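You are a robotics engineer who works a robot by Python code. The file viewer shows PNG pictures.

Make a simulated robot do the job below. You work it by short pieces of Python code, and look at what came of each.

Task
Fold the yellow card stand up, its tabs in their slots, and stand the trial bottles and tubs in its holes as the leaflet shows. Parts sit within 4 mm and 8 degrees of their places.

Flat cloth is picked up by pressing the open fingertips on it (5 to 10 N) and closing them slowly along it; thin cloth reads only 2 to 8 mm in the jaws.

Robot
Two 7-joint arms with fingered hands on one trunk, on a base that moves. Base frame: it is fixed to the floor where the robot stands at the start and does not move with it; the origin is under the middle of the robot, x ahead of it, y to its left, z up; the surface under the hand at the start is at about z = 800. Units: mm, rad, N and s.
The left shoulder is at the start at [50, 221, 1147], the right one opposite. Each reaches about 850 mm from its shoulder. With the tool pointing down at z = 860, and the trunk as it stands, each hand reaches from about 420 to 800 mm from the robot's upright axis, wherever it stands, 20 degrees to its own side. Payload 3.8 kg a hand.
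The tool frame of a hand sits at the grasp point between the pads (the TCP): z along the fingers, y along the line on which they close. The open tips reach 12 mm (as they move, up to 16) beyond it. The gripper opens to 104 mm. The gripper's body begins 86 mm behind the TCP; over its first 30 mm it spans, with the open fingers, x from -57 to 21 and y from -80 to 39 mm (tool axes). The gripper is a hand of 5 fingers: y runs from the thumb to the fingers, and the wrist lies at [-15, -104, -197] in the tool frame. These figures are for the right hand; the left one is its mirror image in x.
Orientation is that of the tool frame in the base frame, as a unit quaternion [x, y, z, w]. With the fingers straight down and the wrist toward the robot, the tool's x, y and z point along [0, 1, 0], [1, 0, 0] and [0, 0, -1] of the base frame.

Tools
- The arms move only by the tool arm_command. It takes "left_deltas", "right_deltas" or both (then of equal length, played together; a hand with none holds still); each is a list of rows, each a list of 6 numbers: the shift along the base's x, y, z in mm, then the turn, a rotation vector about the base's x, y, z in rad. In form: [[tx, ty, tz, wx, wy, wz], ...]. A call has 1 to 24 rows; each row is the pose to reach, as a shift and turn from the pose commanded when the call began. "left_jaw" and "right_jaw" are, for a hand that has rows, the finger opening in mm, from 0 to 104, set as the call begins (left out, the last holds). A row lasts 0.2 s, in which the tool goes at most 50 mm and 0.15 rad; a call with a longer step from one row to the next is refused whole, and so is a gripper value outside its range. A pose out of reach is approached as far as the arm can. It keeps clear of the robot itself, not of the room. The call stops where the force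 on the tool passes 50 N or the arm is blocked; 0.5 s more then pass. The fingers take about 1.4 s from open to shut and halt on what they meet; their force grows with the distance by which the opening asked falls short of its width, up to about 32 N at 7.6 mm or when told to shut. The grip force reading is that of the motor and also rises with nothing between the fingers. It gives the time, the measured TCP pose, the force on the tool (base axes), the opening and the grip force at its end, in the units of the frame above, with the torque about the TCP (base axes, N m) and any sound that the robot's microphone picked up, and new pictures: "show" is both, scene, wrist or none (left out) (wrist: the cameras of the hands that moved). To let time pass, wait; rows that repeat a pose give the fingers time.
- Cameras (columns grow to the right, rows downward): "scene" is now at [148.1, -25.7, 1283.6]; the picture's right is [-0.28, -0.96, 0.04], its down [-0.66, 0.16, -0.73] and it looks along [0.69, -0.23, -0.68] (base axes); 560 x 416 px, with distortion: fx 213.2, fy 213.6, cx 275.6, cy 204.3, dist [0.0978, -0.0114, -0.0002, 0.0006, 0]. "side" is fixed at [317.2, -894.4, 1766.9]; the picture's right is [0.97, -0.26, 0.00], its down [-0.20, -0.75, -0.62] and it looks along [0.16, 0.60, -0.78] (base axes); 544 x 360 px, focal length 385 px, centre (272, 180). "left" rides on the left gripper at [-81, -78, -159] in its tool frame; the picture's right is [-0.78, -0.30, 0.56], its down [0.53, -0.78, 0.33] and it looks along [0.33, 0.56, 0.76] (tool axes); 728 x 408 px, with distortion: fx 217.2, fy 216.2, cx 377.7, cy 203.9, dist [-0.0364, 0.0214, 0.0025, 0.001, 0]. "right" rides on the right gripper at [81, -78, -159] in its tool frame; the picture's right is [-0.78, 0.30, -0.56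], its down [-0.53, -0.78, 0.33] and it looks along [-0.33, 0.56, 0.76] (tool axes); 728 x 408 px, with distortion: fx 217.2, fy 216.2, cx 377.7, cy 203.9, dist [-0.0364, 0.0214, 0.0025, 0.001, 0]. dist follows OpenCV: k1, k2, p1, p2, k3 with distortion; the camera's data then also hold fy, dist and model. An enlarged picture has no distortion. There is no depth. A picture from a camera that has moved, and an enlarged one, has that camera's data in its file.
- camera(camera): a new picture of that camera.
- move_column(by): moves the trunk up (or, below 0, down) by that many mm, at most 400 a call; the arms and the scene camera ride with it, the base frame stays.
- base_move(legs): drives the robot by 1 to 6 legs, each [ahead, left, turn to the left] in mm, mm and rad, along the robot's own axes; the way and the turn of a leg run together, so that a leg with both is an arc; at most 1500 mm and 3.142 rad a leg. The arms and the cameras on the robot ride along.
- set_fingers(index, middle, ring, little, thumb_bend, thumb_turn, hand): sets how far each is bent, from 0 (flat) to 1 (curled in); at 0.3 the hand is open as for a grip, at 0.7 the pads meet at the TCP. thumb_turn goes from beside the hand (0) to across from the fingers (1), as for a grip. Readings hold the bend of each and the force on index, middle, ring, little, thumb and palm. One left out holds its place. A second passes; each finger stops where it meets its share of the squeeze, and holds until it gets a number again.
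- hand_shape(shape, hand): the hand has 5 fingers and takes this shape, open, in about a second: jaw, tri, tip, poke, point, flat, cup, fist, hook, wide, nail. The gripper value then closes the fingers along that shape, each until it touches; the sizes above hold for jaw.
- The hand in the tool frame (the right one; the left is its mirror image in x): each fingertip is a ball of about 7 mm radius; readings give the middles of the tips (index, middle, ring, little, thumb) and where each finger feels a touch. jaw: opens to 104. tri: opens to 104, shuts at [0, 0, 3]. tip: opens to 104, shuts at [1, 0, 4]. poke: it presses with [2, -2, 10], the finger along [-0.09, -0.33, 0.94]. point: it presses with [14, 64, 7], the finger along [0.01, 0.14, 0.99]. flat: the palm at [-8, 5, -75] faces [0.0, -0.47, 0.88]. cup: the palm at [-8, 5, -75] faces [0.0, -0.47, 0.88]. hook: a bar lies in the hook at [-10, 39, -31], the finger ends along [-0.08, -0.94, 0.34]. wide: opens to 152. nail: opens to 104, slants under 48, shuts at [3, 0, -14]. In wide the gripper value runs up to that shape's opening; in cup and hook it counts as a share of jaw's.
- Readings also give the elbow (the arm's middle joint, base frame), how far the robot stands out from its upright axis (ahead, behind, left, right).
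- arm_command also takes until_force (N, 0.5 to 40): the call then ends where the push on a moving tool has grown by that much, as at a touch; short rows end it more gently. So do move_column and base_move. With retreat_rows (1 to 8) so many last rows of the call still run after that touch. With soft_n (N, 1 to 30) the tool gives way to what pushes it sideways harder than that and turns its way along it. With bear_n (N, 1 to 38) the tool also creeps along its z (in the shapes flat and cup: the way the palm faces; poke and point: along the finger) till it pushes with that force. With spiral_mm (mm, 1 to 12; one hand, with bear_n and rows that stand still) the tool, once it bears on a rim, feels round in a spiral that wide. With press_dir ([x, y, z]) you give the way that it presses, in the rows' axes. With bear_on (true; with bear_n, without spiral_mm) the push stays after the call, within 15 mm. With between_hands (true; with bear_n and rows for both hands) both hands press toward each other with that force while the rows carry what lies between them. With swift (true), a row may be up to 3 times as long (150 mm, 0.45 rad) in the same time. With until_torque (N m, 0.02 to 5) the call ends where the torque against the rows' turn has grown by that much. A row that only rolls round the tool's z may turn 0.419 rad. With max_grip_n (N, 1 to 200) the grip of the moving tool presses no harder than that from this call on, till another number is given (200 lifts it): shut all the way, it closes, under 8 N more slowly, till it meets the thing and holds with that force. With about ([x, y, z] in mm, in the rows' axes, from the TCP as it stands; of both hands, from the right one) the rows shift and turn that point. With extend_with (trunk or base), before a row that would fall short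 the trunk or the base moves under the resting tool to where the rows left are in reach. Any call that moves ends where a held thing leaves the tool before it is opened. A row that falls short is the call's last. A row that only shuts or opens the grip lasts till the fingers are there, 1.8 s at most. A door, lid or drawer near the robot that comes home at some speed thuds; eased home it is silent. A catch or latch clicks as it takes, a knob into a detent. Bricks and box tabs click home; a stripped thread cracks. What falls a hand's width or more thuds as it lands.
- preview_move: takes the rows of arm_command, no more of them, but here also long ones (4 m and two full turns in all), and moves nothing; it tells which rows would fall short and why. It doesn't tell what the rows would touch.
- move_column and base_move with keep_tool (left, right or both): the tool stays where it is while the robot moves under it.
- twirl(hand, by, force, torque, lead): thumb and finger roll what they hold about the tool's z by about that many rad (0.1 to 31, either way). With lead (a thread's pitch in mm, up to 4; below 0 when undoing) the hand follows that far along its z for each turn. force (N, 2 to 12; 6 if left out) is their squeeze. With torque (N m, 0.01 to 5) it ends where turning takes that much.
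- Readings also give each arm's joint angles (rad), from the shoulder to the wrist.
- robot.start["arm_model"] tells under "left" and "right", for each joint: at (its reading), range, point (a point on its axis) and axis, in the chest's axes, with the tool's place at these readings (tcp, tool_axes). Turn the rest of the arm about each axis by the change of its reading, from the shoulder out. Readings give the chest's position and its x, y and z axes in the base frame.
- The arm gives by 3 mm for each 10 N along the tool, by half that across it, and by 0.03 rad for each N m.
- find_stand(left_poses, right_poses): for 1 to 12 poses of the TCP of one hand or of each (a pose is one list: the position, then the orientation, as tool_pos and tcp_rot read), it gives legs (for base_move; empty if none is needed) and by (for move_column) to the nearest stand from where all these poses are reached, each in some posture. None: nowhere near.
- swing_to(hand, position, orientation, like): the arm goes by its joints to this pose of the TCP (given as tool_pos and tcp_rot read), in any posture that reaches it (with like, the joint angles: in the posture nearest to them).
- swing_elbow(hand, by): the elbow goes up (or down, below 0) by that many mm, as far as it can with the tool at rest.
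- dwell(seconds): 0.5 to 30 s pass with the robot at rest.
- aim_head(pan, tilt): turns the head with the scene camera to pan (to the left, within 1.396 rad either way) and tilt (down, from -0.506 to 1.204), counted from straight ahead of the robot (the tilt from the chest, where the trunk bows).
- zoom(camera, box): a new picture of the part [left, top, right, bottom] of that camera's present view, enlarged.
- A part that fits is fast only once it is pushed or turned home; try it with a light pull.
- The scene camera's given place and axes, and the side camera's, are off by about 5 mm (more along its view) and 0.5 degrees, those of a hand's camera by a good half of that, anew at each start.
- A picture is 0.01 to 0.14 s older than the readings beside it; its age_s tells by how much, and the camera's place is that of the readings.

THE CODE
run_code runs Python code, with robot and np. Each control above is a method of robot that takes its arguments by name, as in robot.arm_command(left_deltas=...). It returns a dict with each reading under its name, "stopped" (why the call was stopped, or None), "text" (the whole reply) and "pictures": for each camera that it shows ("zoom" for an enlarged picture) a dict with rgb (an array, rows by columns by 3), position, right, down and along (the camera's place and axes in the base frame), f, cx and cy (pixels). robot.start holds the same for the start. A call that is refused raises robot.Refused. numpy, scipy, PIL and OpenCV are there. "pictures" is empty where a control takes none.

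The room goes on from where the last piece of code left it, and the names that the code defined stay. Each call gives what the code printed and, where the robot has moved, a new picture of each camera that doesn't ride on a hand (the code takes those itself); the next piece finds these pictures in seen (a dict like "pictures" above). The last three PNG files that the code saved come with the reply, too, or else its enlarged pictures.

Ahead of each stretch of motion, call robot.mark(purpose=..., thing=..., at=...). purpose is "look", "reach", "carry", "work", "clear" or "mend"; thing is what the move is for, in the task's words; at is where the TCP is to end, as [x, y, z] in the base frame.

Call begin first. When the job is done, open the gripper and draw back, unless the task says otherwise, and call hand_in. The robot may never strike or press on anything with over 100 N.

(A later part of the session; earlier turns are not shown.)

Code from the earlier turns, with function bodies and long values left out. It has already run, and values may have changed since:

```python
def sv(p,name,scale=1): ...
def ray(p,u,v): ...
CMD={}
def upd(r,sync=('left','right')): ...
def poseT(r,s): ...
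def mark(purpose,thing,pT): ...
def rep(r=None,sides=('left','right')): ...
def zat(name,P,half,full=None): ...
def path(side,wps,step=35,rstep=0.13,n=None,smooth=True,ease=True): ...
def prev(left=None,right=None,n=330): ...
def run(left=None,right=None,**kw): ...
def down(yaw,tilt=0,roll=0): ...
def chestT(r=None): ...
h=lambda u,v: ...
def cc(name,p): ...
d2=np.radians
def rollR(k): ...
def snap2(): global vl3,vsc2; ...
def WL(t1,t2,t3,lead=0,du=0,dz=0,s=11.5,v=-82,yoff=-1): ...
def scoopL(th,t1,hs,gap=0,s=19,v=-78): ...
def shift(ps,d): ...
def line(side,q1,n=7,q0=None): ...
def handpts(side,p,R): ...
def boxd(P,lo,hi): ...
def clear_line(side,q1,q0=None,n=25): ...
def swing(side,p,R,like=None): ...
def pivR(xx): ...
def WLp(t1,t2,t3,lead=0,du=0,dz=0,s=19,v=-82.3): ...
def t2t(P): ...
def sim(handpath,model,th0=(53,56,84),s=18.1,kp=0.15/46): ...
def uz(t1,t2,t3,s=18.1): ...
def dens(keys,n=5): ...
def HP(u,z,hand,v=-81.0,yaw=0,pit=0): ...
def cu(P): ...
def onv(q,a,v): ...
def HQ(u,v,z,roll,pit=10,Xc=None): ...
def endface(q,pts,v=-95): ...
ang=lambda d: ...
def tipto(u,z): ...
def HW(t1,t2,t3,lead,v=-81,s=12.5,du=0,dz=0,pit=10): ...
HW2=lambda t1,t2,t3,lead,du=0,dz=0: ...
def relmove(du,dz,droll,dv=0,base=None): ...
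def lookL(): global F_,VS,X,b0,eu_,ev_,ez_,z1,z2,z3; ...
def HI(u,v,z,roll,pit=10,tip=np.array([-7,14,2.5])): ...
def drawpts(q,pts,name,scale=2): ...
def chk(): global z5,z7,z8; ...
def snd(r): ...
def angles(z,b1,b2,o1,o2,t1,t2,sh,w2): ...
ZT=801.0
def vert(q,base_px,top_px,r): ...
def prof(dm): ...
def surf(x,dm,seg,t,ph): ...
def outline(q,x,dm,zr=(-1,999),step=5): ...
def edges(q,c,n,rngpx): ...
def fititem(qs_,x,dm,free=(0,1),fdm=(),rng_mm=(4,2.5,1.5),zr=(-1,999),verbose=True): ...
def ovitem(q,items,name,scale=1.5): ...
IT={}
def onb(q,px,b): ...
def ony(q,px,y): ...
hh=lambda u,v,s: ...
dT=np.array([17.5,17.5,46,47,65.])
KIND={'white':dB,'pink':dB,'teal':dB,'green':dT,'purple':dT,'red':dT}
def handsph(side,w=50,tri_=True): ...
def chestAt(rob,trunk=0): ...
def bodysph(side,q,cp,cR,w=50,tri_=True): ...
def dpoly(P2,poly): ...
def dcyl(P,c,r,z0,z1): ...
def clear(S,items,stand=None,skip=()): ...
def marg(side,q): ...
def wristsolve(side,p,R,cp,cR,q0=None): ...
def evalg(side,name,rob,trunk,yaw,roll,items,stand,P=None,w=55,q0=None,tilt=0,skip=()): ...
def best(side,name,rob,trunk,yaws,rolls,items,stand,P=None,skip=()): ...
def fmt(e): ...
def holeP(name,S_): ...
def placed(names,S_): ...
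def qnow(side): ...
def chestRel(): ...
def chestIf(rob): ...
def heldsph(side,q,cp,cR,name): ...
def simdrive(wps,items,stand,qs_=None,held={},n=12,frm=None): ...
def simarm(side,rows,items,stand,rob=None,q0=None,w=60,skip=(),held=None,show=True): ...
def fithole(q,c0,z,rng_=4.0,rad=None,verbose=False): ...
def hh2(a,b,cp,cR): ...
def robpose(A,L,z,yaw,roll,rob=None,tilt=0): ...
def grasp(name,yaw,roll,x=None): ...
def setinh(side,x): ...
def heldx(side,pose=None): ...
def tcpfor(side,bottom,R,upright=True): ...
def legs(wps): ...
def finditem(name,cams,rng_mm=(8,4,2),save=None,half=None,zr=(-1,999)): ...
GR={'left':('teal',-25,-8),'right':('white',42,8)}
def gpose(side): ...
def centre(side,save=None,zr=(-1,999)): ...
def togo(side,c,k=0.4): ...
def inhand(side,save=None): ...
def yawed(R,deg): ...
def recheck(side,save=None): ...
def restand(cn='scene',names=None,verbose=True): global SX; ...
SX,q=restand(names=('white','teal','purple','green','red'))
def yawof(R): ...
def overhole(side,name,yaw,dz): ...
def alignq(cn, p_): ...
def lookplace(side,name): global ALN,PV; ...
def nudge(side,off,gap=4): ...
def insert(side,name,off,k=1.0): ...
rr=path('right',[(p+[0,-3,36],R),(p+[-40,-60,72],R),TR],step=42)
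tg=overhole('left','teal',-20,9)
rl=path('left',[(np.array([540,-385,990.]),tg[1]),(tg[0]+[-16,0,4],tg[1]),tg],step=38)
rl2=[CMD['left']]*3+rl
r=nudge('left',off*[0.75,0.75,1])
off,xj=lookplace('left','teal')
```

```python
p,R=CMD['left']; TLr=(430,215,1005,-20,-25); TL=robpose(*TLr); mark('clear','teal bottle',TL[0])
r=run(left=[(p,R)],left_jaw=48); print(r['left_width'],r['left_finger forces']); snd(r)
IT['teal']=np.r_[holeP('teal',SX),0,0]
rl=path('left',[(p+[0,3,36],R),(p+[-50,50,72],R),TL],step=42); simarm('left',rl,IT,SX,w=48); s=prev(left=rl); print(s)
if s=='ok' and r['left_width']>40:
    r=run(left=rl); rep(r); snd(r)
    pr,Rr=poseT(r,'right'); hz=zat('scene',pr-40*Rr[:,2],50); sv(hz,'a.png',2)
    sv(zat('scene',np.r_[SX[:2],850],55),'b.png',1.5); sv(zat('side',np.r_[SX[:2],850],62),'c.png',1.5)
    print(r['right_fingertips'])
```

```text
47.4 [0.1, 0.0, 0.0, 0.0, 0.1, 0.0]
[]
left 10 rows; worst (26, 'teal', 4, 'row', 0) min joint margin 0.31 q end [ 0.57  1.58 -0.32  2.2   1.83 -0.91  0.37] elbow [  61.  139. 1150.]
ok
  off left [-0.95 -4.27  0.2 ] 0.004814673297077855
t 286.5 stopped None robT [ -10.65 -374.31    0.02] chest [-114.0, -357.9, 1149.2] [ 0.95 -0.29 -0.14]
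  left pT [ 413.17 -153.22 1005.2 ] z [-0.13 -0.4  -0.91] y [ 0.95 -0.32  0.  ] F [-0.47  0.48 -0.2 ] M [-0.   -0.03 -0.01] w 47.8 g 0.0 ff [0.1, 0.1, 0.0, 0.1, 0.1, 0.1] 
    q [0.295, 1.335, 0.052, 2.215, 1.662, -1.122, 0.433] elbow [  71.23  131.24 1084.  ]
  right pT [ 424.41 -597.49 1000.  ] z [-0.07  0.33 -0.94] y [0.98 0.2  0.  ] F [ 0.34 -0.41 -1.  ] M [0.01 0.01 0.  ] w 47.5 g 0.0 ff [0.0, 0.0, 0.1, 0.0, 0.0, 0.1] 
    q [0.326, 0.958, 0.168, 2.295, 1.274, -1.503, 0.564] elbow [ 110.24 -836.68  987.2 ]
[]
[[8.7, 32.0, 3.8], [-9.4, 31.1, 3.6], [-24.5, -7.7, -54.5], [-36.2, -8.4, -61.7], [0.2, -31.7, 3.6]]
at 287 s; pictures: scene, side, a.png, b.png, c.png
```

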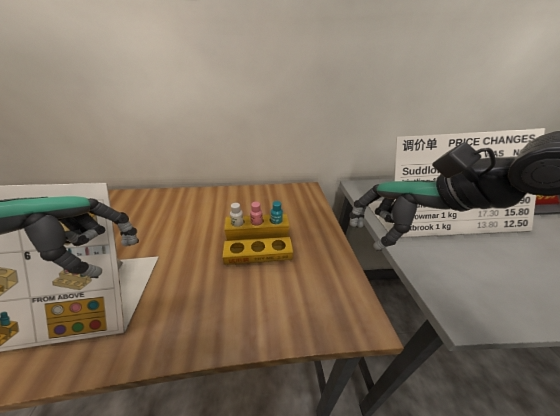

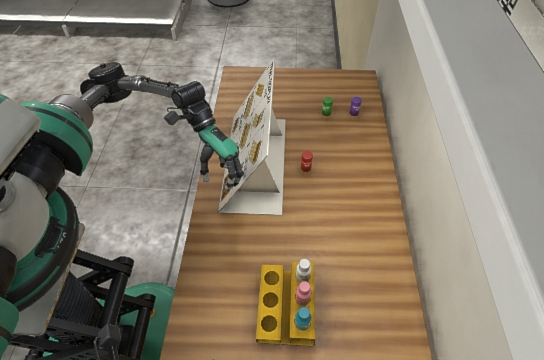

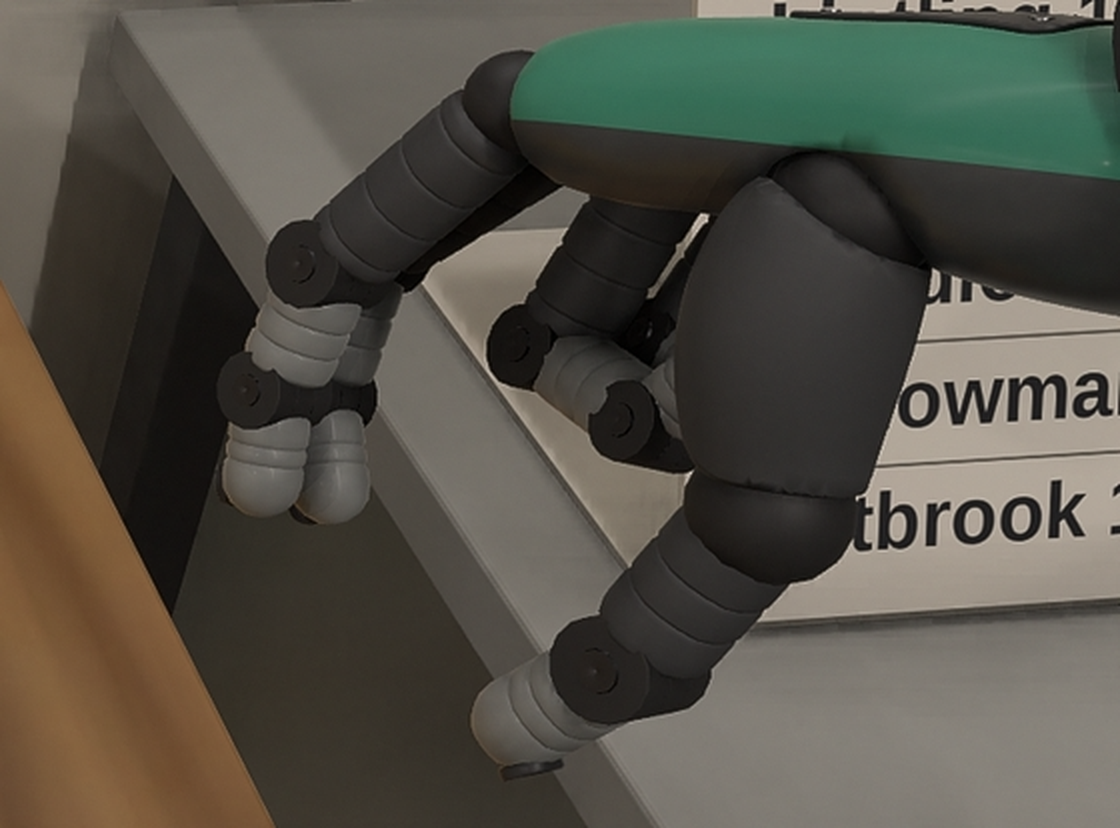

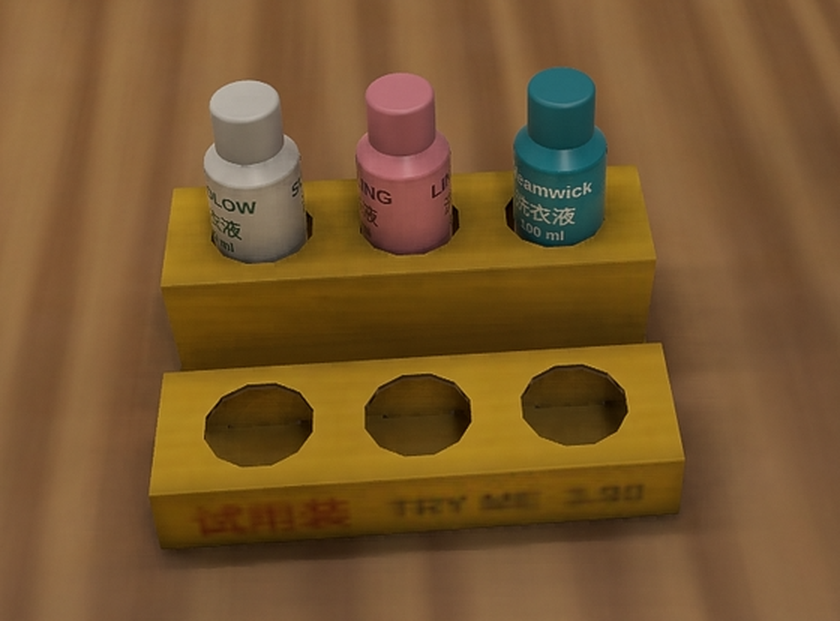

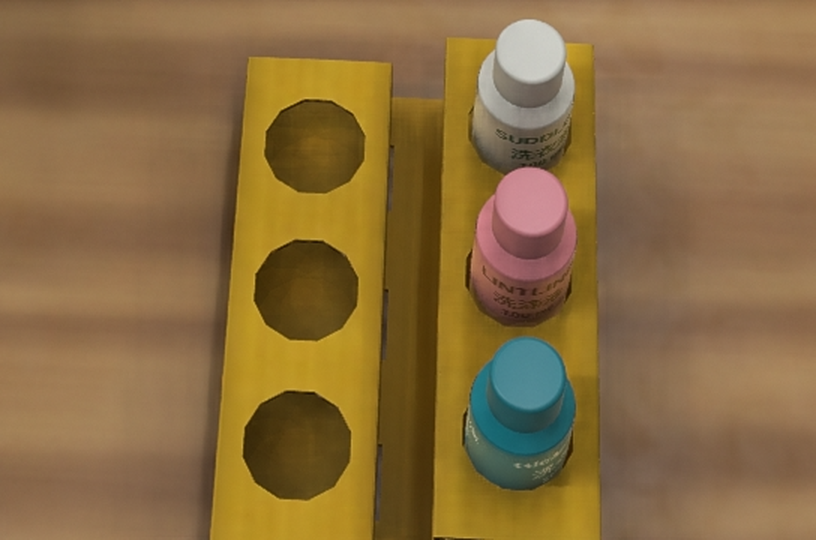

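```python
q=cc('scene',hz)
def onx(px,x):
    o,d=ray(q,*h(*px)); o=Rr.T@(o-pr); d=Rr.T@d; return (o+d*(x-o[0])/d[0]).round(1)
print('idx tip',onx((263,480),8.7),'DIP',onx((247,389),17),'PIP',onx((302,264),19),'MCP',onx((508,97),12))
print('ring PIP',onx((516,347),-18),'DIP',onx((620,420),-17),'little PIP',onx((648,331),-34))
print('thumb tip',onx((515,720),0),'IP',onx((597,672),9),'MCP',onx((770,525),0),'CMC',onx((845,215),0))
```

```text
idx tip [ 8.7 30.3  4.8] DIP [17.  37.7 -9.6] PIP [ 19.   41.  -35.1] MCP [ 12.   29.9 -78.3]
ring PIP [-18.   22.3 -35.5] DIP [-17.   -2.6 -38.9] little PIP [-34.   14.1 -47.4]
thumb tip [  0.  -30.8   4.1] IP [  9.  -41.6 -16.9] MCP [  0.  -43.2 -49.4] CMC [  0.  -22.3 -92.2]
at 287 s; pictures: none, as the robot has not moved
```

```python
def handsph(side,w=50,tri_=True):
    S=[]; k=(w-47.5)/2
    for x,dy in ((9,0),(-9,1)): S+=[(x,32+k,4,7.5),(x,39+k*.85+dy,-10,8.5),(x+1,41+k*.7+dy,-22,8.5),(x+1,42+k*.55+dy,-35,9.5),(x+2,37+k*.3+dy,-56,9.5),(x+3,31+dy,-78,11)]
    S+=[(-26,23,-36,9),(-25,10,-38,8),(-25,-2,-39,8.5),(-26,25,-60,9),(-41,15,-47,8.5),(-38,-6,-48,8),(-43,20,-68,9)]
    S+=[(5,15,-90,17),(-18,15,-90,17),(-40,12,-92,17),(0,-15,-110,22),(-35,-15,-110,22),(-15,-50,-135,32),(-15,-78,-165,38),(-15,-104,-197,48)]
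    S+=[(0,-32-k,4,8),(0,-42-k*.7,-17,10),(0,-43-k*.3,-49,13),(0,-32,-75,18),(81,-78,-159,27),(50,-88,-175,16)]
    S=np.array(S,float)
    if side=='left': S[:,0]*=-1
    return S
def ev2(side,nm,rob,yaw,roll,items,P=None,w=48,q0=None,skip=()):
    e=evalg(side,nm,rob,0,yaw,roll,items,SX,P,w=w,q0=qnow(side) if q0 is None else q0,skip=skip)
    if e: e['yaw'],e['roll']=yaw,roll
    return fmt(e)
B3=placed(['white','pink','teal'],SX)
for R1 in ((50,-195,d2(20)),(40,-170,d2(20)),(40,-200,d2(26))):
    print(R1)
    for yaw,roll in ((40,35),(45,35),(35,42),(45,42),(55,35)): print('  pick red',ev2('right','red',R1,yaw,roll,IT,w=60))
    for yaw in (-10,5,20,35): print('  put red',ev2('right','red',R1,yaw,36,B3,holeP('red',SX)+[0,0,56]))
Sp=(-40,-390,0)
for roll in (10,20,30):
    for yaw in (-15,0,15,30): print('put green (red in)',ev2('right','green',Sp,yaw,roll,{**B3,**placed(['red'],SX)},holeP('green',SX)+[0,0,56]))
for yaw in (-25,-10,5): print('put purple',ev2('left','purple',Sp,yaw,-35,{**B3,**placed(['red','green'],SX)},holeP('purple',SX)+[0,0,56]))
```

```text
(50, -195, np.float64(0.3490658503988659))
  pick red yaw 40 roll 35 c 30 leaflet41 m 0.50 d 581 el [ 412. -310.  992.]
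  pick red yaw 45 roll 35 c 33 leaflet41 m 0.47 d 593 el [ 416. -298. 1005.]
  pick red yaw 35 roll 42 c 38 table6 m 0.52 d 575 el [ 404. -319.  976.]
  pick red yaw 45 roll 42 c 38 table6 m 0.45 d 601 el [ 415. -294. 1006.]
  pick red yaw 55 roll 35 c 22 leaflet40 m 0.35 d 619 el [ 422. -260. 1051.]
  put red yaw -10 roll 36 c 6 stand7 m 0.31 d 335 el [ 118. -542.  905.]
  put red yaw 5 roll 36 c 2 stand7 m 0.46 d 374 el [ 147. -563.  915.]
  put red yaw 20 roll 36 c 1 stand7 m 0.63 d 414 el [ 181. -584.  931.]
  put red yaw 35 roll 36 c 1 teal10 m 0.52 d 453 el [ 219. -598.  950.]
(40, -170, np.float64(0.3490658503988659))
  pick red yaw 40 roll 35 c 27 leaflet41 m 0.55 d 577 el [ 403. -300.  988.]
  pick red yaw 45 roll 35 c 29 leaflet41 m 0.52 d 589 el [ 408. -289. 1000.]
  pick red yaw 35 roll 42 c 37 leaflet41 m 0.57 d 571 el [ 395. -310.  973.]
  pick red yaw 45 roll 42 c 38 table6 m 0.50 d 598 el [ 407. -284. 1002.]
  pick red yaw 55 roll 35 c 20 leaflet40 m 0.42 d 615 el [ 416. -254. 1041.]
  put red yaw -10 roll 36 c 6 stand7 m 0.39 d 356 el [ 119. -521.  906.]
  put red yaw 5 roll 36 c 2 stand7 m 0.55 d 395 el [ 148. -543.  918.]
  put red yaw 20 roll 36 c 1 stand7 m 0.61 d 436 el [ 182. -563.  936.]
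  put red yaw 35 roll 36 c 1 teal10 m 0.49 d 473 el [ 219. -577.  956.]
(40, -200, np.float64(0.4537856055185257))
  pick red yaw 40 roll 35 c 34 leaflet41 m 0.62 d 569 el [ 417. -315.  981.]
  pick red yaw 45 roll 35 c 37 leaflet41 m 0.60 d 581 el [ 422. -305.  992.]
  pick red yaw 35 roll 42 c 38 table6 m 0.63 d 563 el [ 409. -324.  967.]
  pick red yaw 45 roll 42 c 38 table6 m 0.58 d 589 el [ 420. -301.  991.]
  pick red yaw 55 roll 35 c 34 leaflet40 m 0.52 d 607 el [ 430. -276. 1024.]
  put red yaw -10 roll 36 c 6 stand7 m 0.30 d 333 el [ 120. -526.  903.]
  put red yaw 5 roll 36 c 2 stand7 m 0.46 d 372 el [ 150. -548.  911.]
  put red yaw 20 roll 36 c 1 stand7 m 0.59 d 412 el [ 184. -569.  926.]
  put red yaw 35 roll 36 c 1 teal10 m 0.48 d 450 el [ 221. -586.  945.]
put green (red in) yaw -15 roll 10 c 8 stand1 m 0.51 d 486 el [ 240. -653.  968.]
put green (red in) yaw 0 roll 10 c 5 stand7 m 0.65 d 483 el [ 236. -671.  968.]
put green (red in) yaw 15 roll 10 c 4 stand7 m 0.72 d 490 el [ 236. -681.  971.]
put green (red in) yaw 30 roll 10 c 6 stand7 m 0.73 d 505 el [ 240. -683.  978.]
put green (red in) yaw -15 roll 20 c 7 red12 m 0.65 d 469 el [ 219. -670.  948.]
put green (red in) yaw 0 roll 20 c 5 stand7 m 0.73 d 475 el [ 219. -685.  952.]
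put green (red in) yaw 15 roll 20 c 3 stand7 m 0.74 d 491 el [ 224. -690.  961.]
put green (red in) yaw 30 roll 20 c 4 stand7 m 0.72 d 516 el [ 235. -685.  972.]
put green (red in) yaw -15 roll 30 c 0 red12 m 0.71 d 456 el [ 194. -681.  928.]
put green (red in) yaw 0 roll 30 c 3 red16 m 0.75 d 471 el [ 200. -693.  937.]
put green (red in) yaw 15 roll 30 c 2 stand7 m 0.75 d 496 el [ 212. -694.  950.]
put green (red in) yaw 30 roll 30 c -1 teal21 m 0.71 d 530 el [ 231. -682.  966.]
put purple yaw -25 roll -35 c -3 leaflet44 m 0.92 d 520 el [212. -42. 975.]
put purple yaw -10 roll -35 c 2 stand7 m 0.95 d 482 el [191. -24. 965.]
put purple yaw 5 roll -35 c 5 stand7 m 0.80 d 452 el [178. -21. 956.]
at 287 s; pictures: none, as the robot has not moved
```

```python
R1=(42,-195,d2(27))
print(simdrive([R1],IT,SX,n=20))
print(simdrive([(-25,-300,d2(14)),R1],IT,SX,n=20))
```

```text
{'left': (31, 'leaflet', 7, array([  -1.39, -356.77,    0.07])), 'right': (66, 'leaflet', 1, array([  42.  , -195.  ,    0.47])), 'bar': 71, 'base': 139}
{'left': (39, 'leaflet', 7, array([ -11.82, -362.4 ,    0.06])), 'right': (66, 'leaflet', 1, array([  42.  , -195.  ,    0.47])), 'bar': 71, 'base': 139}
at 287 s; pictures: none, as the robot has not moved
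```

```python
wp=[(-28,-325,d2(16)),R1]; o=simdrive(wp,IT,SX,n=20); print(o)
if o['left'][0]>35:
    mark('reach','red tub',np.r_[IT['red'][:2],ZT+55])
    r=upd(robot.base_move(legs=legs(wp))); rep(r); snd(r)
    fr=finditem('red',('right','side'),save={'right':'a.png'})
    SXn,q=restand(names=('purple','green','red'))
```

```text
{'left': (41, 'leaflet', 7, array([ -12.54, -366.25,    0.06])), 'right': (66, 'leaflet', 1, array([  42.  , -195.  ,    0.47])), 'bar': 71, 'base': 139}
t 289.6 stopped None robT [  38.51 -196.52    0.47] chest [-9.1, -200.9, 1148.7] [ 0.98  0.16 -0.14]
  left pT [ 324.06  184.78 1004.7 ] z [ 0.05 -0.42 -0.91] y [0.99 0.12 0.  ] F [ 0.66 -0.1  -0.5 ] M [-0.02  0.05  0.06] w 47.8 g 0.0 ff [0.1, 0.0, 0.0, 0.1, 0.0, 0.0] 
    q [0.295, 1.335, 0.052, 2.213, 1.663, -1.126, 0.433] elbow [-108.59  296.35 1081.3 ]
  right pT [ 528.93 -208.87 1000.7 ] z [-0.2   0.27 -0.94] y [0.79 0.61 0.  ] F [-0.63  0.   -0.6 ] M [ 0.03 -0.01  0.  ] w 47.5 g 0.0 ff [0.1, 0.0, 0.0, 0.1, 0.0, 0.0] 
    q [0.326, 0.958, 0.168, 2.295, 1.274, -1.503, 0.564] elbow [ 349.75 -562.87  984.2 ]
[]
red right fit [649.4  80.8 801. ] tilt deg [0. 0.] dims [18.1 17.8 46.  47.  65. ] n 62 med|r| 0.17
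red side fit [648.9  80.9 801. ] tilt deg [0. 0.] dims [18.1 17.8 46.  47.  65. ] n 62 med|r| 0.26
stand scene [ 597.4 -387.8   -0.2] n 3 res 0.1
at 290 s; pictures: scene, side, a.png
```

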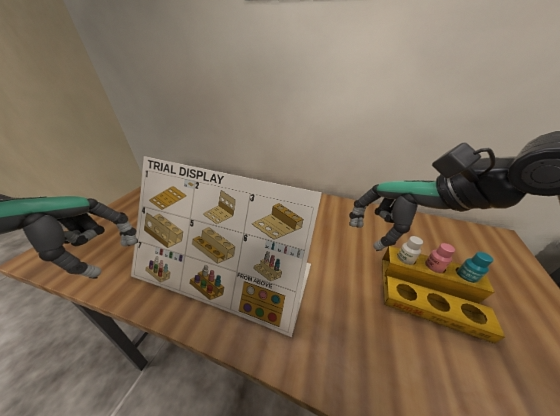

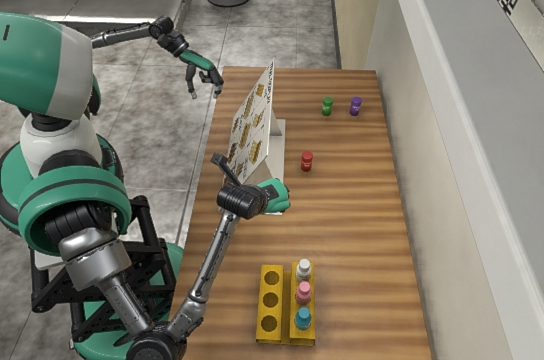

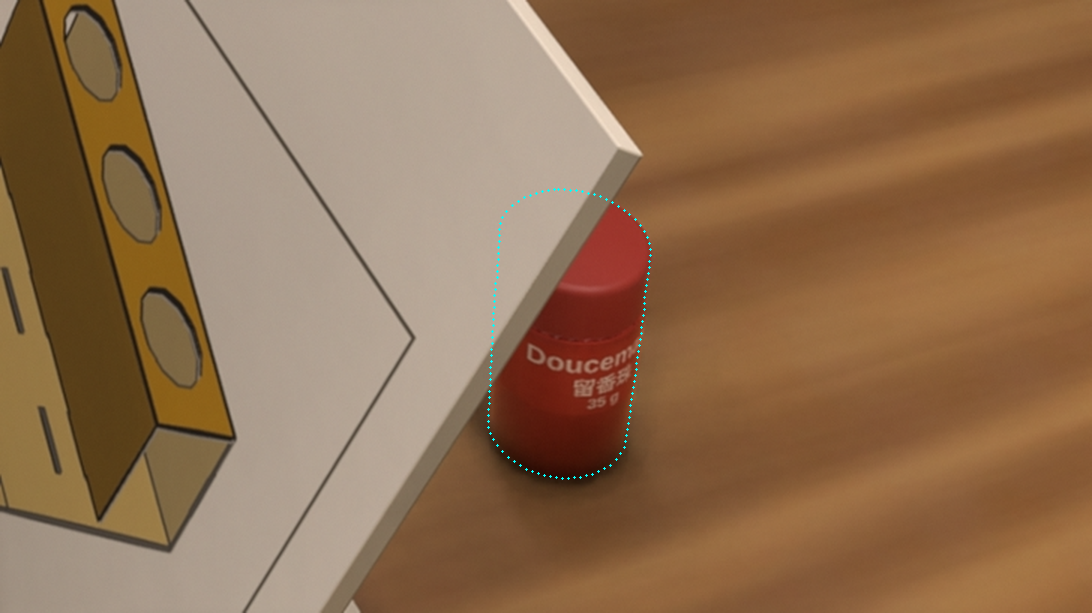

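```python
IT['red'][:2]=[649.3,80.8]
def grasp(name,yaw,roll,x=None):
    x=IT[name] if x is None else x; R=down(yaw,0,roll); H=KIND[name][4]
    c=np.r_[x[:2],x[2]+H-11]; return c-R@np.array([0,0.5,3.2]),R
def clearall(S,items,stand,skip=()):
    out={}
    for nm,it,st_ in (('leaflet/table',{},None),('items',items,None),('stand',{},stand)):
        pass
    return out
for yaw,roll in ((38,38),(42,38),(35,42),(40,42)):
    Gp,Rp=grasp('red',yaw,roll)
    wr=[(np.array([655,-175,985.]),down(yaw+2,0,30)),(np.array([688,-25,925.]),down(yaw,0,roll)),(Gp-42*Rp[:,2],Rp)]
    rr=path('right',wr,step=36); print(yaw,roll,end=' ')
    Q=simarm('right',rr+[(Gp,Rp)],IT,SX,w=58,skip=('red',))
    cp,cR=chestT(); print('    items',min(round(clear(bodysph('right',q_,cp,cR),{k:IT[k] for k in('white','pink','teal')},SX,skip=())[0]) for q_ in Q),[round(clear(bodysph('right',q_,cp,cR),{},None)[0]) for q_ in Q])
```

```text
38 38 right 12 rows; worst (40, 'table', 6, 'row', 11) min joint margin 0.41 q end [ 0.99  0.28 -0.61  1.11  1.09 -0.97  0.31] elbow [ 423. -326.  972.]
    items 40 [91, 116, 127, 131, 124, 107, 93, 88, 83, 73, 55, 40]
42 38 right 12 rows; worst (40, 'table', 6, 'row', 11) min joint margin 0.42 q end [ 1.03  0.27 -0.61  1.03  1.17 -0.99  0.19] elbow [ 427. -319.  980.]
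    items 40 [90, 116, 129, 133, 127, 111, 98, 93, 88, 78, 59, 40]
35 42 right 12 rows; worst (40, 'table', 6, 'row', 11) min joint margin 0.40 q end [ 0.94  0.29 -0.58  1.14  1.09 -0.93  0.36] elbow [ 416. -332.  962.]
    items 40 [91, 115, 126, 129, 124, 108, 95, 90, 86, 75, 62, 40]
40 42 right 12 rows; worst (40, 'table', 6, 'row', 11) min joint margin 0.42 q end [ 0.99  0.26 -0.57  1.04  1.2  -0.97  0.21] elbow [ 422. -322.  972.]
    items 40 [90, 116, 128, 132, 126, 114, 101, 96, 93, 83, 68, 40]
at 290 s; pictures: none, as the robot has not moved
```

```python
GR['right']=('red',40,38); yaw,roll=40,38
Gp,Rp=grasp('red',yaw,roll)
wr=[(np.array([655,-175,985.]),down(yaw+2,0,30)),(np.array([688,-25,925.]),down(yaw,0,roll)),(Gp-42*Rp[:,2],Rp)]
rr=path('right',wr,step=34); s=prev(right=rr); print(s)
if s=='ok':
    r=run(right=rr,right_jaw=62); rep(r,('right',)); snd(r)
    cp,cR=chestT(); print(clear(bodysph('right',qnow('right'),cp,cR),IT,SX,skip=('red',)))
    cr_=centre('right','a.png')
    q=cc('right',zat('right',IT['red'][:3]+[0,0,40],70)); fititem([q],IT['red'],dT,fdm=(0,1,4))
```

```text
ok
t 292.5 stopped None robT [  38.45 -196.64    0.47] chest [-8.7, -200.5, 1148.7] [ 0.98  0.16 -0.15]
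  right pT [667.71  59.76 891.1 ] z [-0.39  0.47 -0.79] y [ 0.77  0.64 -0.01] F [-0.19 -0.06 -0.6 ] M [-0.04 -0.01  0.03] w 59.6 g 0.0 ff [0.0, 0.0, 0.1, 0.0, 0.0, 0.0] 
    q [1.026, 0.262, -0.482, 1.087, 1.072, -1.107, 0.234] elbow [ 427.65 -320.75  983.2 ]
[]
(np.float64(53.85159011705085), 'leaflet', 41)
right red fit [651.9  81.5 801. ] tilt deg [0. 0.] dims [18.1 17.8 46.  47.  65. ] n 97 med|r| 0.26
   tips centre (y,x,z) [ -1.9 -25.   87.2] track [0.9 0.6 0.5] w 59.6
fit [651.9  81.2 801. ] tilt deg [0. 0.] dims [18.4 18.  46.  47.  65.5] n 118 med|r| 0.07
at 292 s; pictures: scene, side, a.png
```

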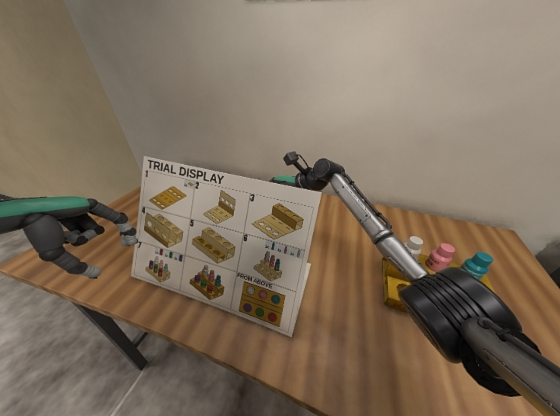

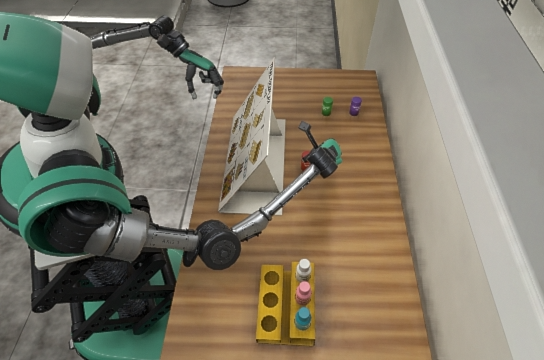

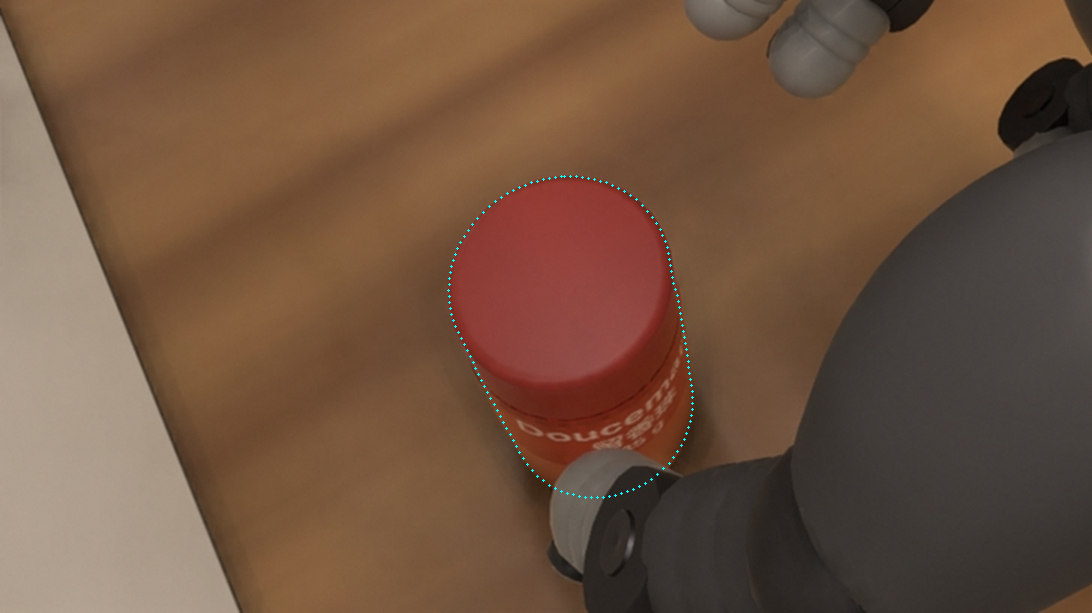

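```python
rr=path('right',[togo('right',cr_)],n=3); s=prev(right=rr); print(s)
if s=='ok':
    r=run(right=rr,right_jaw=54); print(r['stopped'],r['right_finger forces'],r['right_contact_force'])
    cr_=centre('right','a.png')
```

```text
ok
None [0.0, 0.0, 0.0, 0.1, 0.0, 0.0] [-0.3, -0.7, 0.7]
right red fit [650.   80.6 801. ] tilt deg [0. 0.] dims [18.1 17.8 46.  47.  65. ] n 98 med|r| 0.11
   tips centre (y,x,z) [-0.  -0.9 53.3] track [ 0.1 -0.8  0.4] w 53.6
at 294 s; pictures: scene, side, a.png
```

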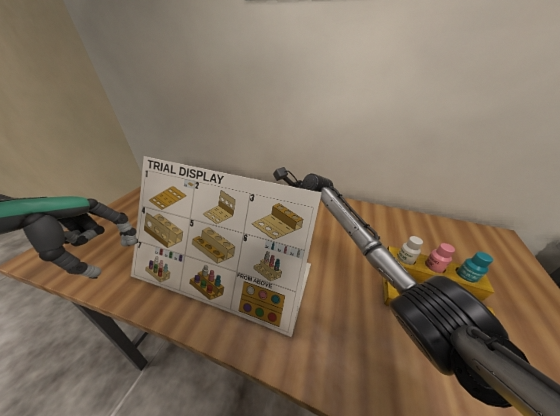

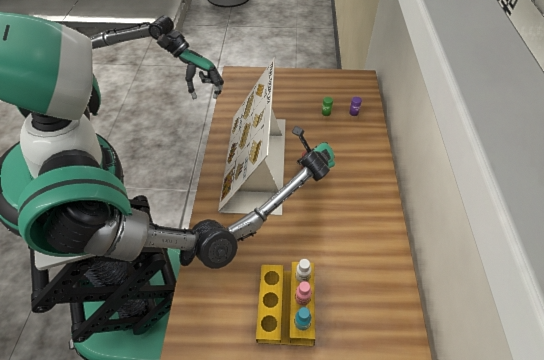

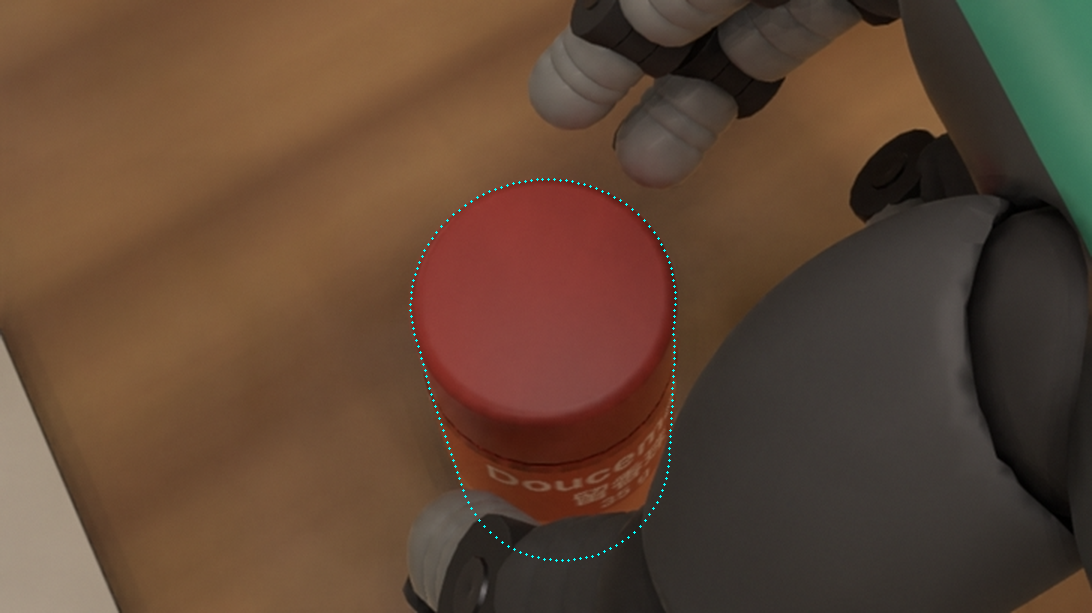

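```python
r=run(right=[CMD['right']],right_jaw=22,max_grip_n=10); rep(r,('right',)); snd(r)
xr=inhand('right','a.png')
SX=SXn.copy(); IT.update(placed(['white','pink','teal'],SX))
rest={k:v for k,v in IT.items() if k!='red'}
p,R=CMD['right']; tg=overhole('right','red',-2,9)
wr=[(p+[6,-8,20],R),(np.array([685,-30,925.]),yawed(R,-2)),(np.array([640,-175,965.]),yawed(R,-14)),(np.array([548,-310,950.]),yawed(R,-36)),(tg[0]+[-8,14,14],tg[1]),tg]
rr=path('right',wr,step=36); Q=simarm('right',rr[1:],rest,SX,w=34,held='red'); cp,cR=chestT()
print([(round(c[0]),c[1],c[2]) for c in (clear(np.vstack([bodysph('right',q_,cp,cR,34),heldsph('right',q_,cp,cR,'red')]),rest,SX) for q_ in Q)])
print(prev(right=rr))
```

```text
t 294.9 stopped None robT [  38.45 -196.64    0.47] chest [-9.0, -200.5, 1147.3] [ 0.98  0.16 -0.15]
  right pT [652.23  78.6  857.1 ] z [-0.39  0.47 -0.79] y [ 0.77  0.64 -0.01] F [0.06 0.13 0.6 ] M [ 0.01 -0.02 -0.02] w 30.5 g 10.0 ff [3.7, 4.9, 0.0, 0.0, 8.4, 0.0] 
    q [0.981, 0.216, -0.506, 1.061, 1.04, -1.031, 0.223] elbow [ 414.33 -312.77  967.2 ]
[]
fit [652.8  85.8 801. ] tilt deg [ 4.  -0.1] dims [18.1 17.8 46.  47.  65. ] n 91 med|r| 0.14
right 16 rows; worst (12, 'stand', 50, 'row', 15) min joint margin 0.11 q end [-0.5   0.51  1.01  2.18  1.3  -1.28  0.4 ] elbow [ 146. -580.  939.]
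[(47, 'table', 50), (60, 'table', 50), (72, 'table', 50), (84, 'table', 50), (92, 'leaflet', 31), (101, 'table', 36), (103, 'leaflet', 50), (75, 'white', 17), (53, 'white', 16), (45, 'white', 16), (48, 'white', 7), (41, 'white', 7), (42, 'pink', 7), (37, 'pink', 7), (32, 'stand', 50), (12, 'stand', 50)]
ok
at 295 s; pictures: scene, side, a.png
```

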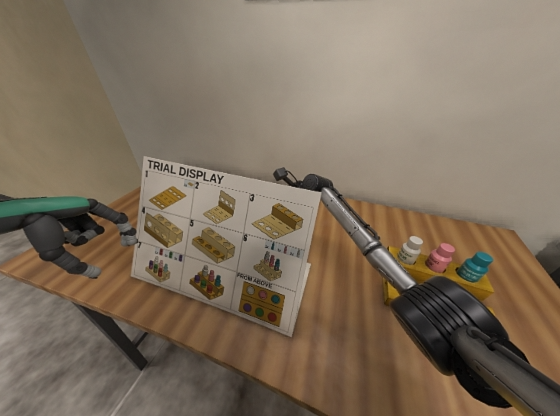

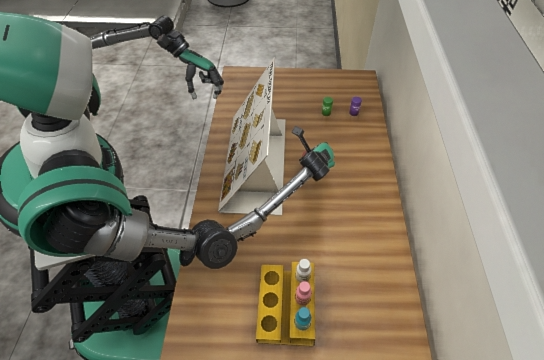

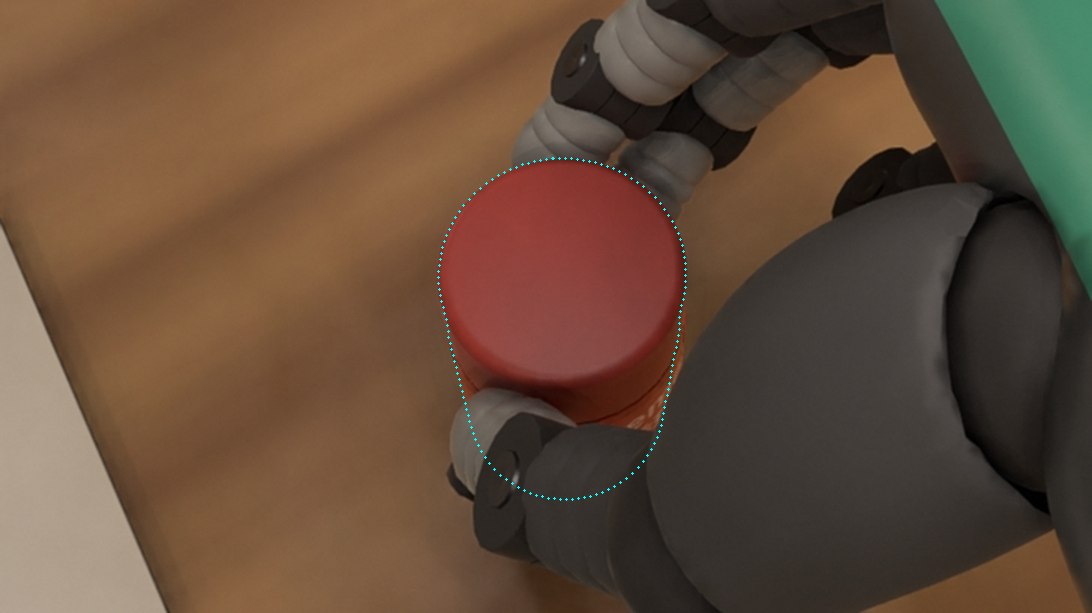

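```python
q=cc('right',zat('right',IT['red'][:3]+[0,0,45],90)); xr,_=fititem([q],IT['red'],dT,rng_mm=(4,2,1.5),zr=(45,70)); setinh('right',xr)
p,R=CMD['right']; tg=overhole('right','red',5,9)
wr=[(p+[6,-8,20],R),(np.array([685,-30,925.]),yawed(R,-2)),(np.array([640,-175,965.]),yawed(R,-14)),(np.array([545,-310,950.]),yawed(R,-32)),(tg[0]+[-8,14,14],tg[1]),tg]
rr=path('right',wr,step=36); Q=simarm('right',rr[1:],rest,SX,w=34,held='red'); s=prev(right=rr); print(s)
if s=='ok':
    mark('carry','red tub',tg[0]-[0,0,39])
    r=run(right=rr); rep(r,('right',)); snd(r)
    off,xj=lookplace('right','red')
```

```text
fit [652.7  81.8 801. ] tilt deg [0. 0.] dims [18.1 17.8 46.  47.  65. ] n 63 med|r| 0.11
right 16 rows; worst (11, 'stand', 50, 'row', 15) min joint margin 0.14 q end [-0.46  0.52  1.01  2.1   1.44 -1.29  0.22] elbow [ 153. -577.  935.]
ok
t 298.8 stopped None robT [  38.45 -196.64    0.47] chest [-8.2, -201.6, 1147.4] [ 0.98  0.16 -0.15]
  right pT [ 553.45 -449.05  898.2 ] z [-0.06  0.61 -0.79] y [ 1.    0.09 -0.01] F [-0.35 -0.85 -0.8 ] M [ 0.04  0.02 -0.03] w 30.1 g 9.9 ff [3.5, 4.6, 0.0, 0.0, 7.9, 0.0] 
    q [-0.4, 0.478, 1.016, 2.096, 1.395, -1.354, 0.202] elbow [ 159.34 -563.54  923.1 ]
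[]
right shift [0.6 2.3] foot-hole [-2.1  0.3] tilt [ 3.3 -0.1] own hole None
scene shift [0.  0.9] foot-hole [-1.1 -4.1] tilt [1.3 0.3] own hole ([0.4, 0.1], 59)
joint foot-hole [-2.6 -2.7 10.4] tilt [ 0.8 -0.6] | model gap 8.2 track [-0.5 -1.  -0.6]
at 299 s; pictures: scene, side, a.png, b.png
```

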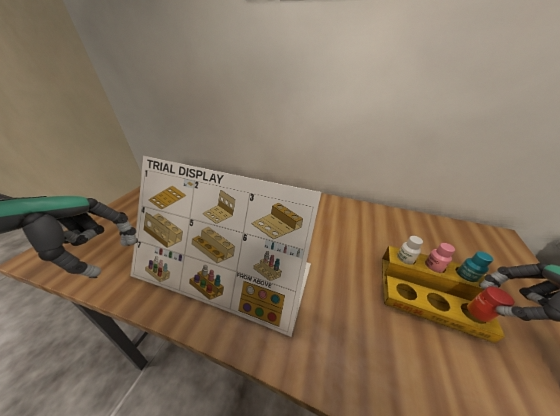

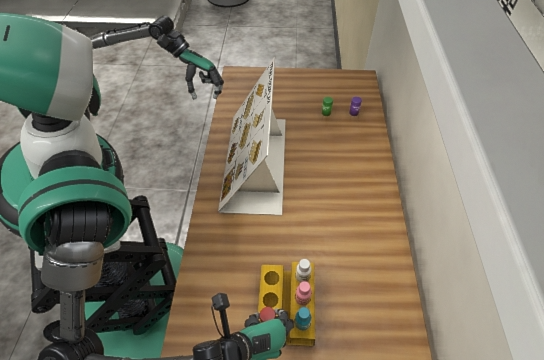

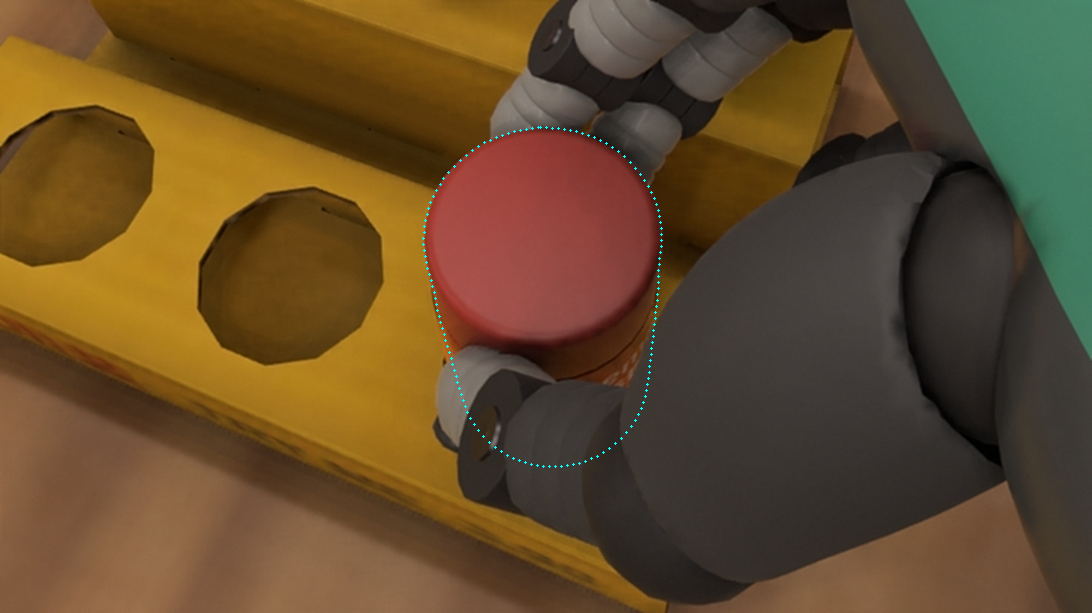

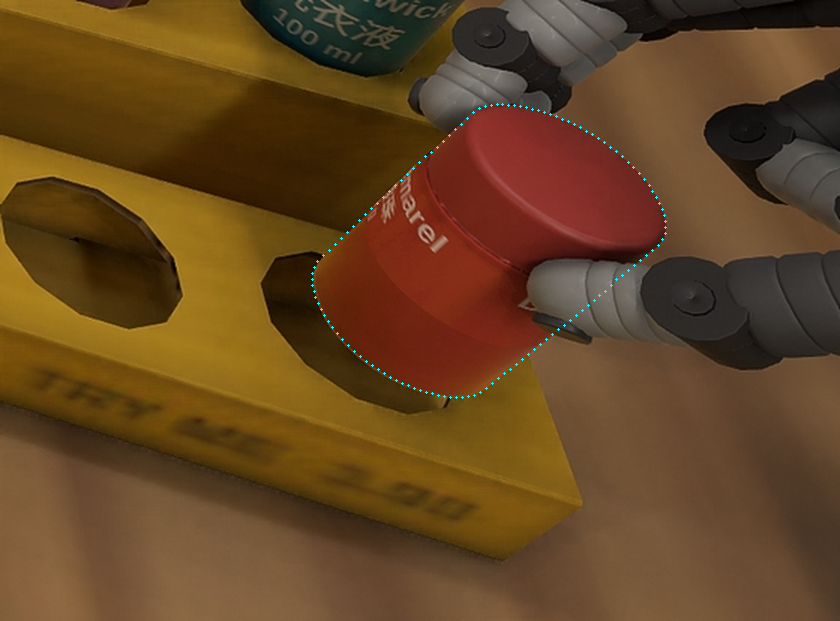

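```python
r=nudge('right',np.array([-2.2,-2.0,9.5])); off,xj=lookplace('right','red')
```

```text
F [0.1, 0.0, 0.1] None
right shift [2.  0.7] foot-hole [1.4 2.7] tilt [ 3.2 -0.4] own hole None
scene shift [0.  0.9] foot-hole [ 2.5 -3.2] tilt [1.7 0.9] own hole ([0.3, 0.0], 59)
joint foot-hole [ 0.  -0.8  6.8] tilt [ 0.7 -0.8] | model gap 3.0 track [ 1.7 -2.1 -0.3]
at 300 s; pictures: scene, side, a.png, b.png
```

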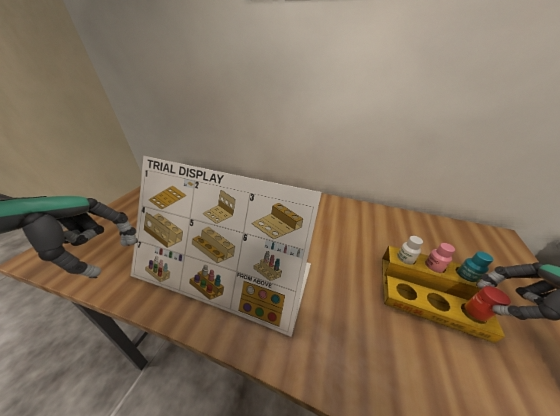

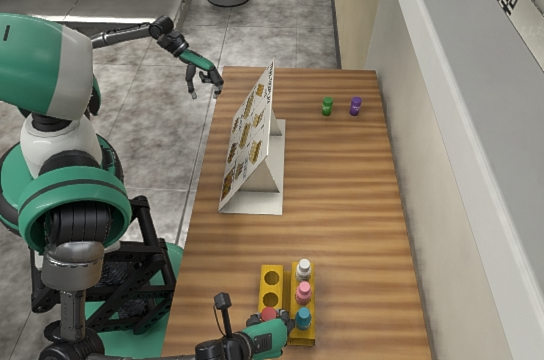

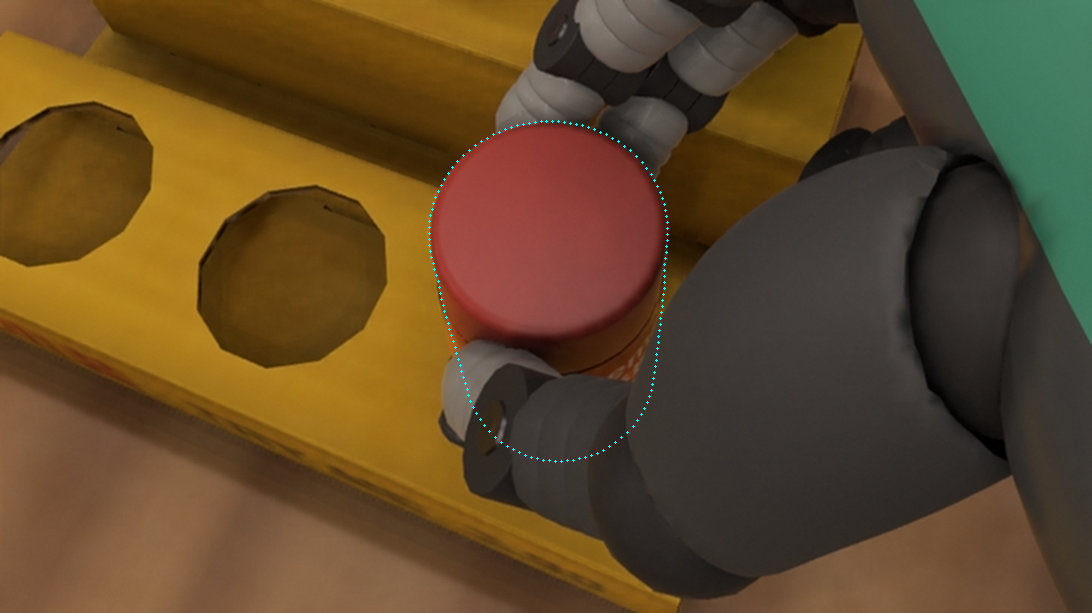

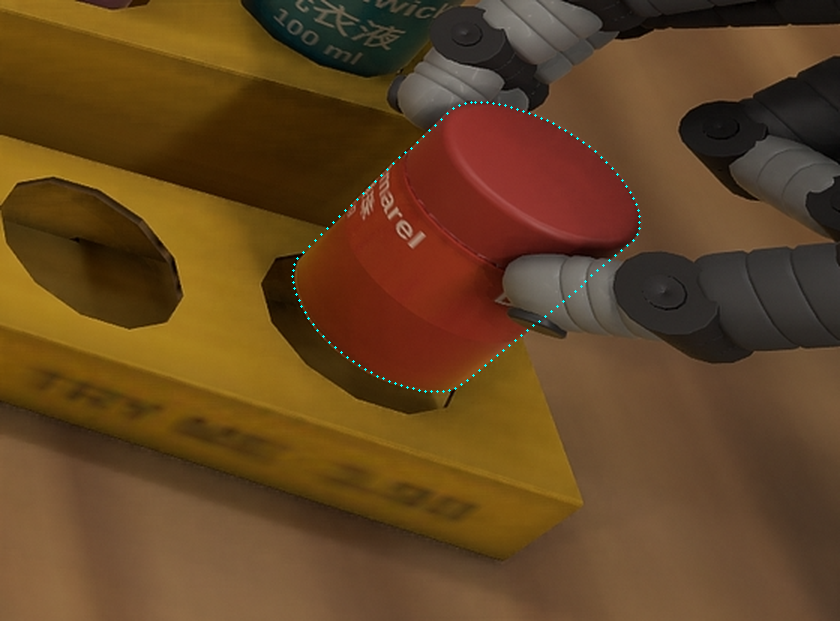

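```python
left_=insert('right','red',np.array([-0.2,-0.8,5.5]),k=0.6)
```

```text
STOPPED stopped in row 7 (right hand): the force on the tool changed by as much as was asked; the commanded pose now lies on the row's line, as far along as the tool got
t 302.0 stopped stopped in row 7 (right hand): the force on the tool changed by as much as was asked; the commanded pose now lies on the row's line, as far along as the tool got robT [  38.45 -196.64    0.47] chest [-8.3, -201.5, 1147.4] [ 0.98  0.16 -0.15]
  right pT [ 555.99 -448.12  858.3 ] z [-0.06  0.6  -0.79] y [ 1.    0.09 -0.01] F [ 0.16 -0.16  1.8 ] M [ 0.02 -0.02 -0.06] w 30.2 g 9.9 ff [2.9, 4.9, 0.1, 0.0, 8.3, 0.0] 
    q [-0.398, 0.435, 0.942, 2.047, 1.354, -1.288, 0.126] elbow [ 150.99 -555.64  916.  ]
[]
foot above base about 1.2
at 302 s; pictures: scene, side, a.png, b.png
```

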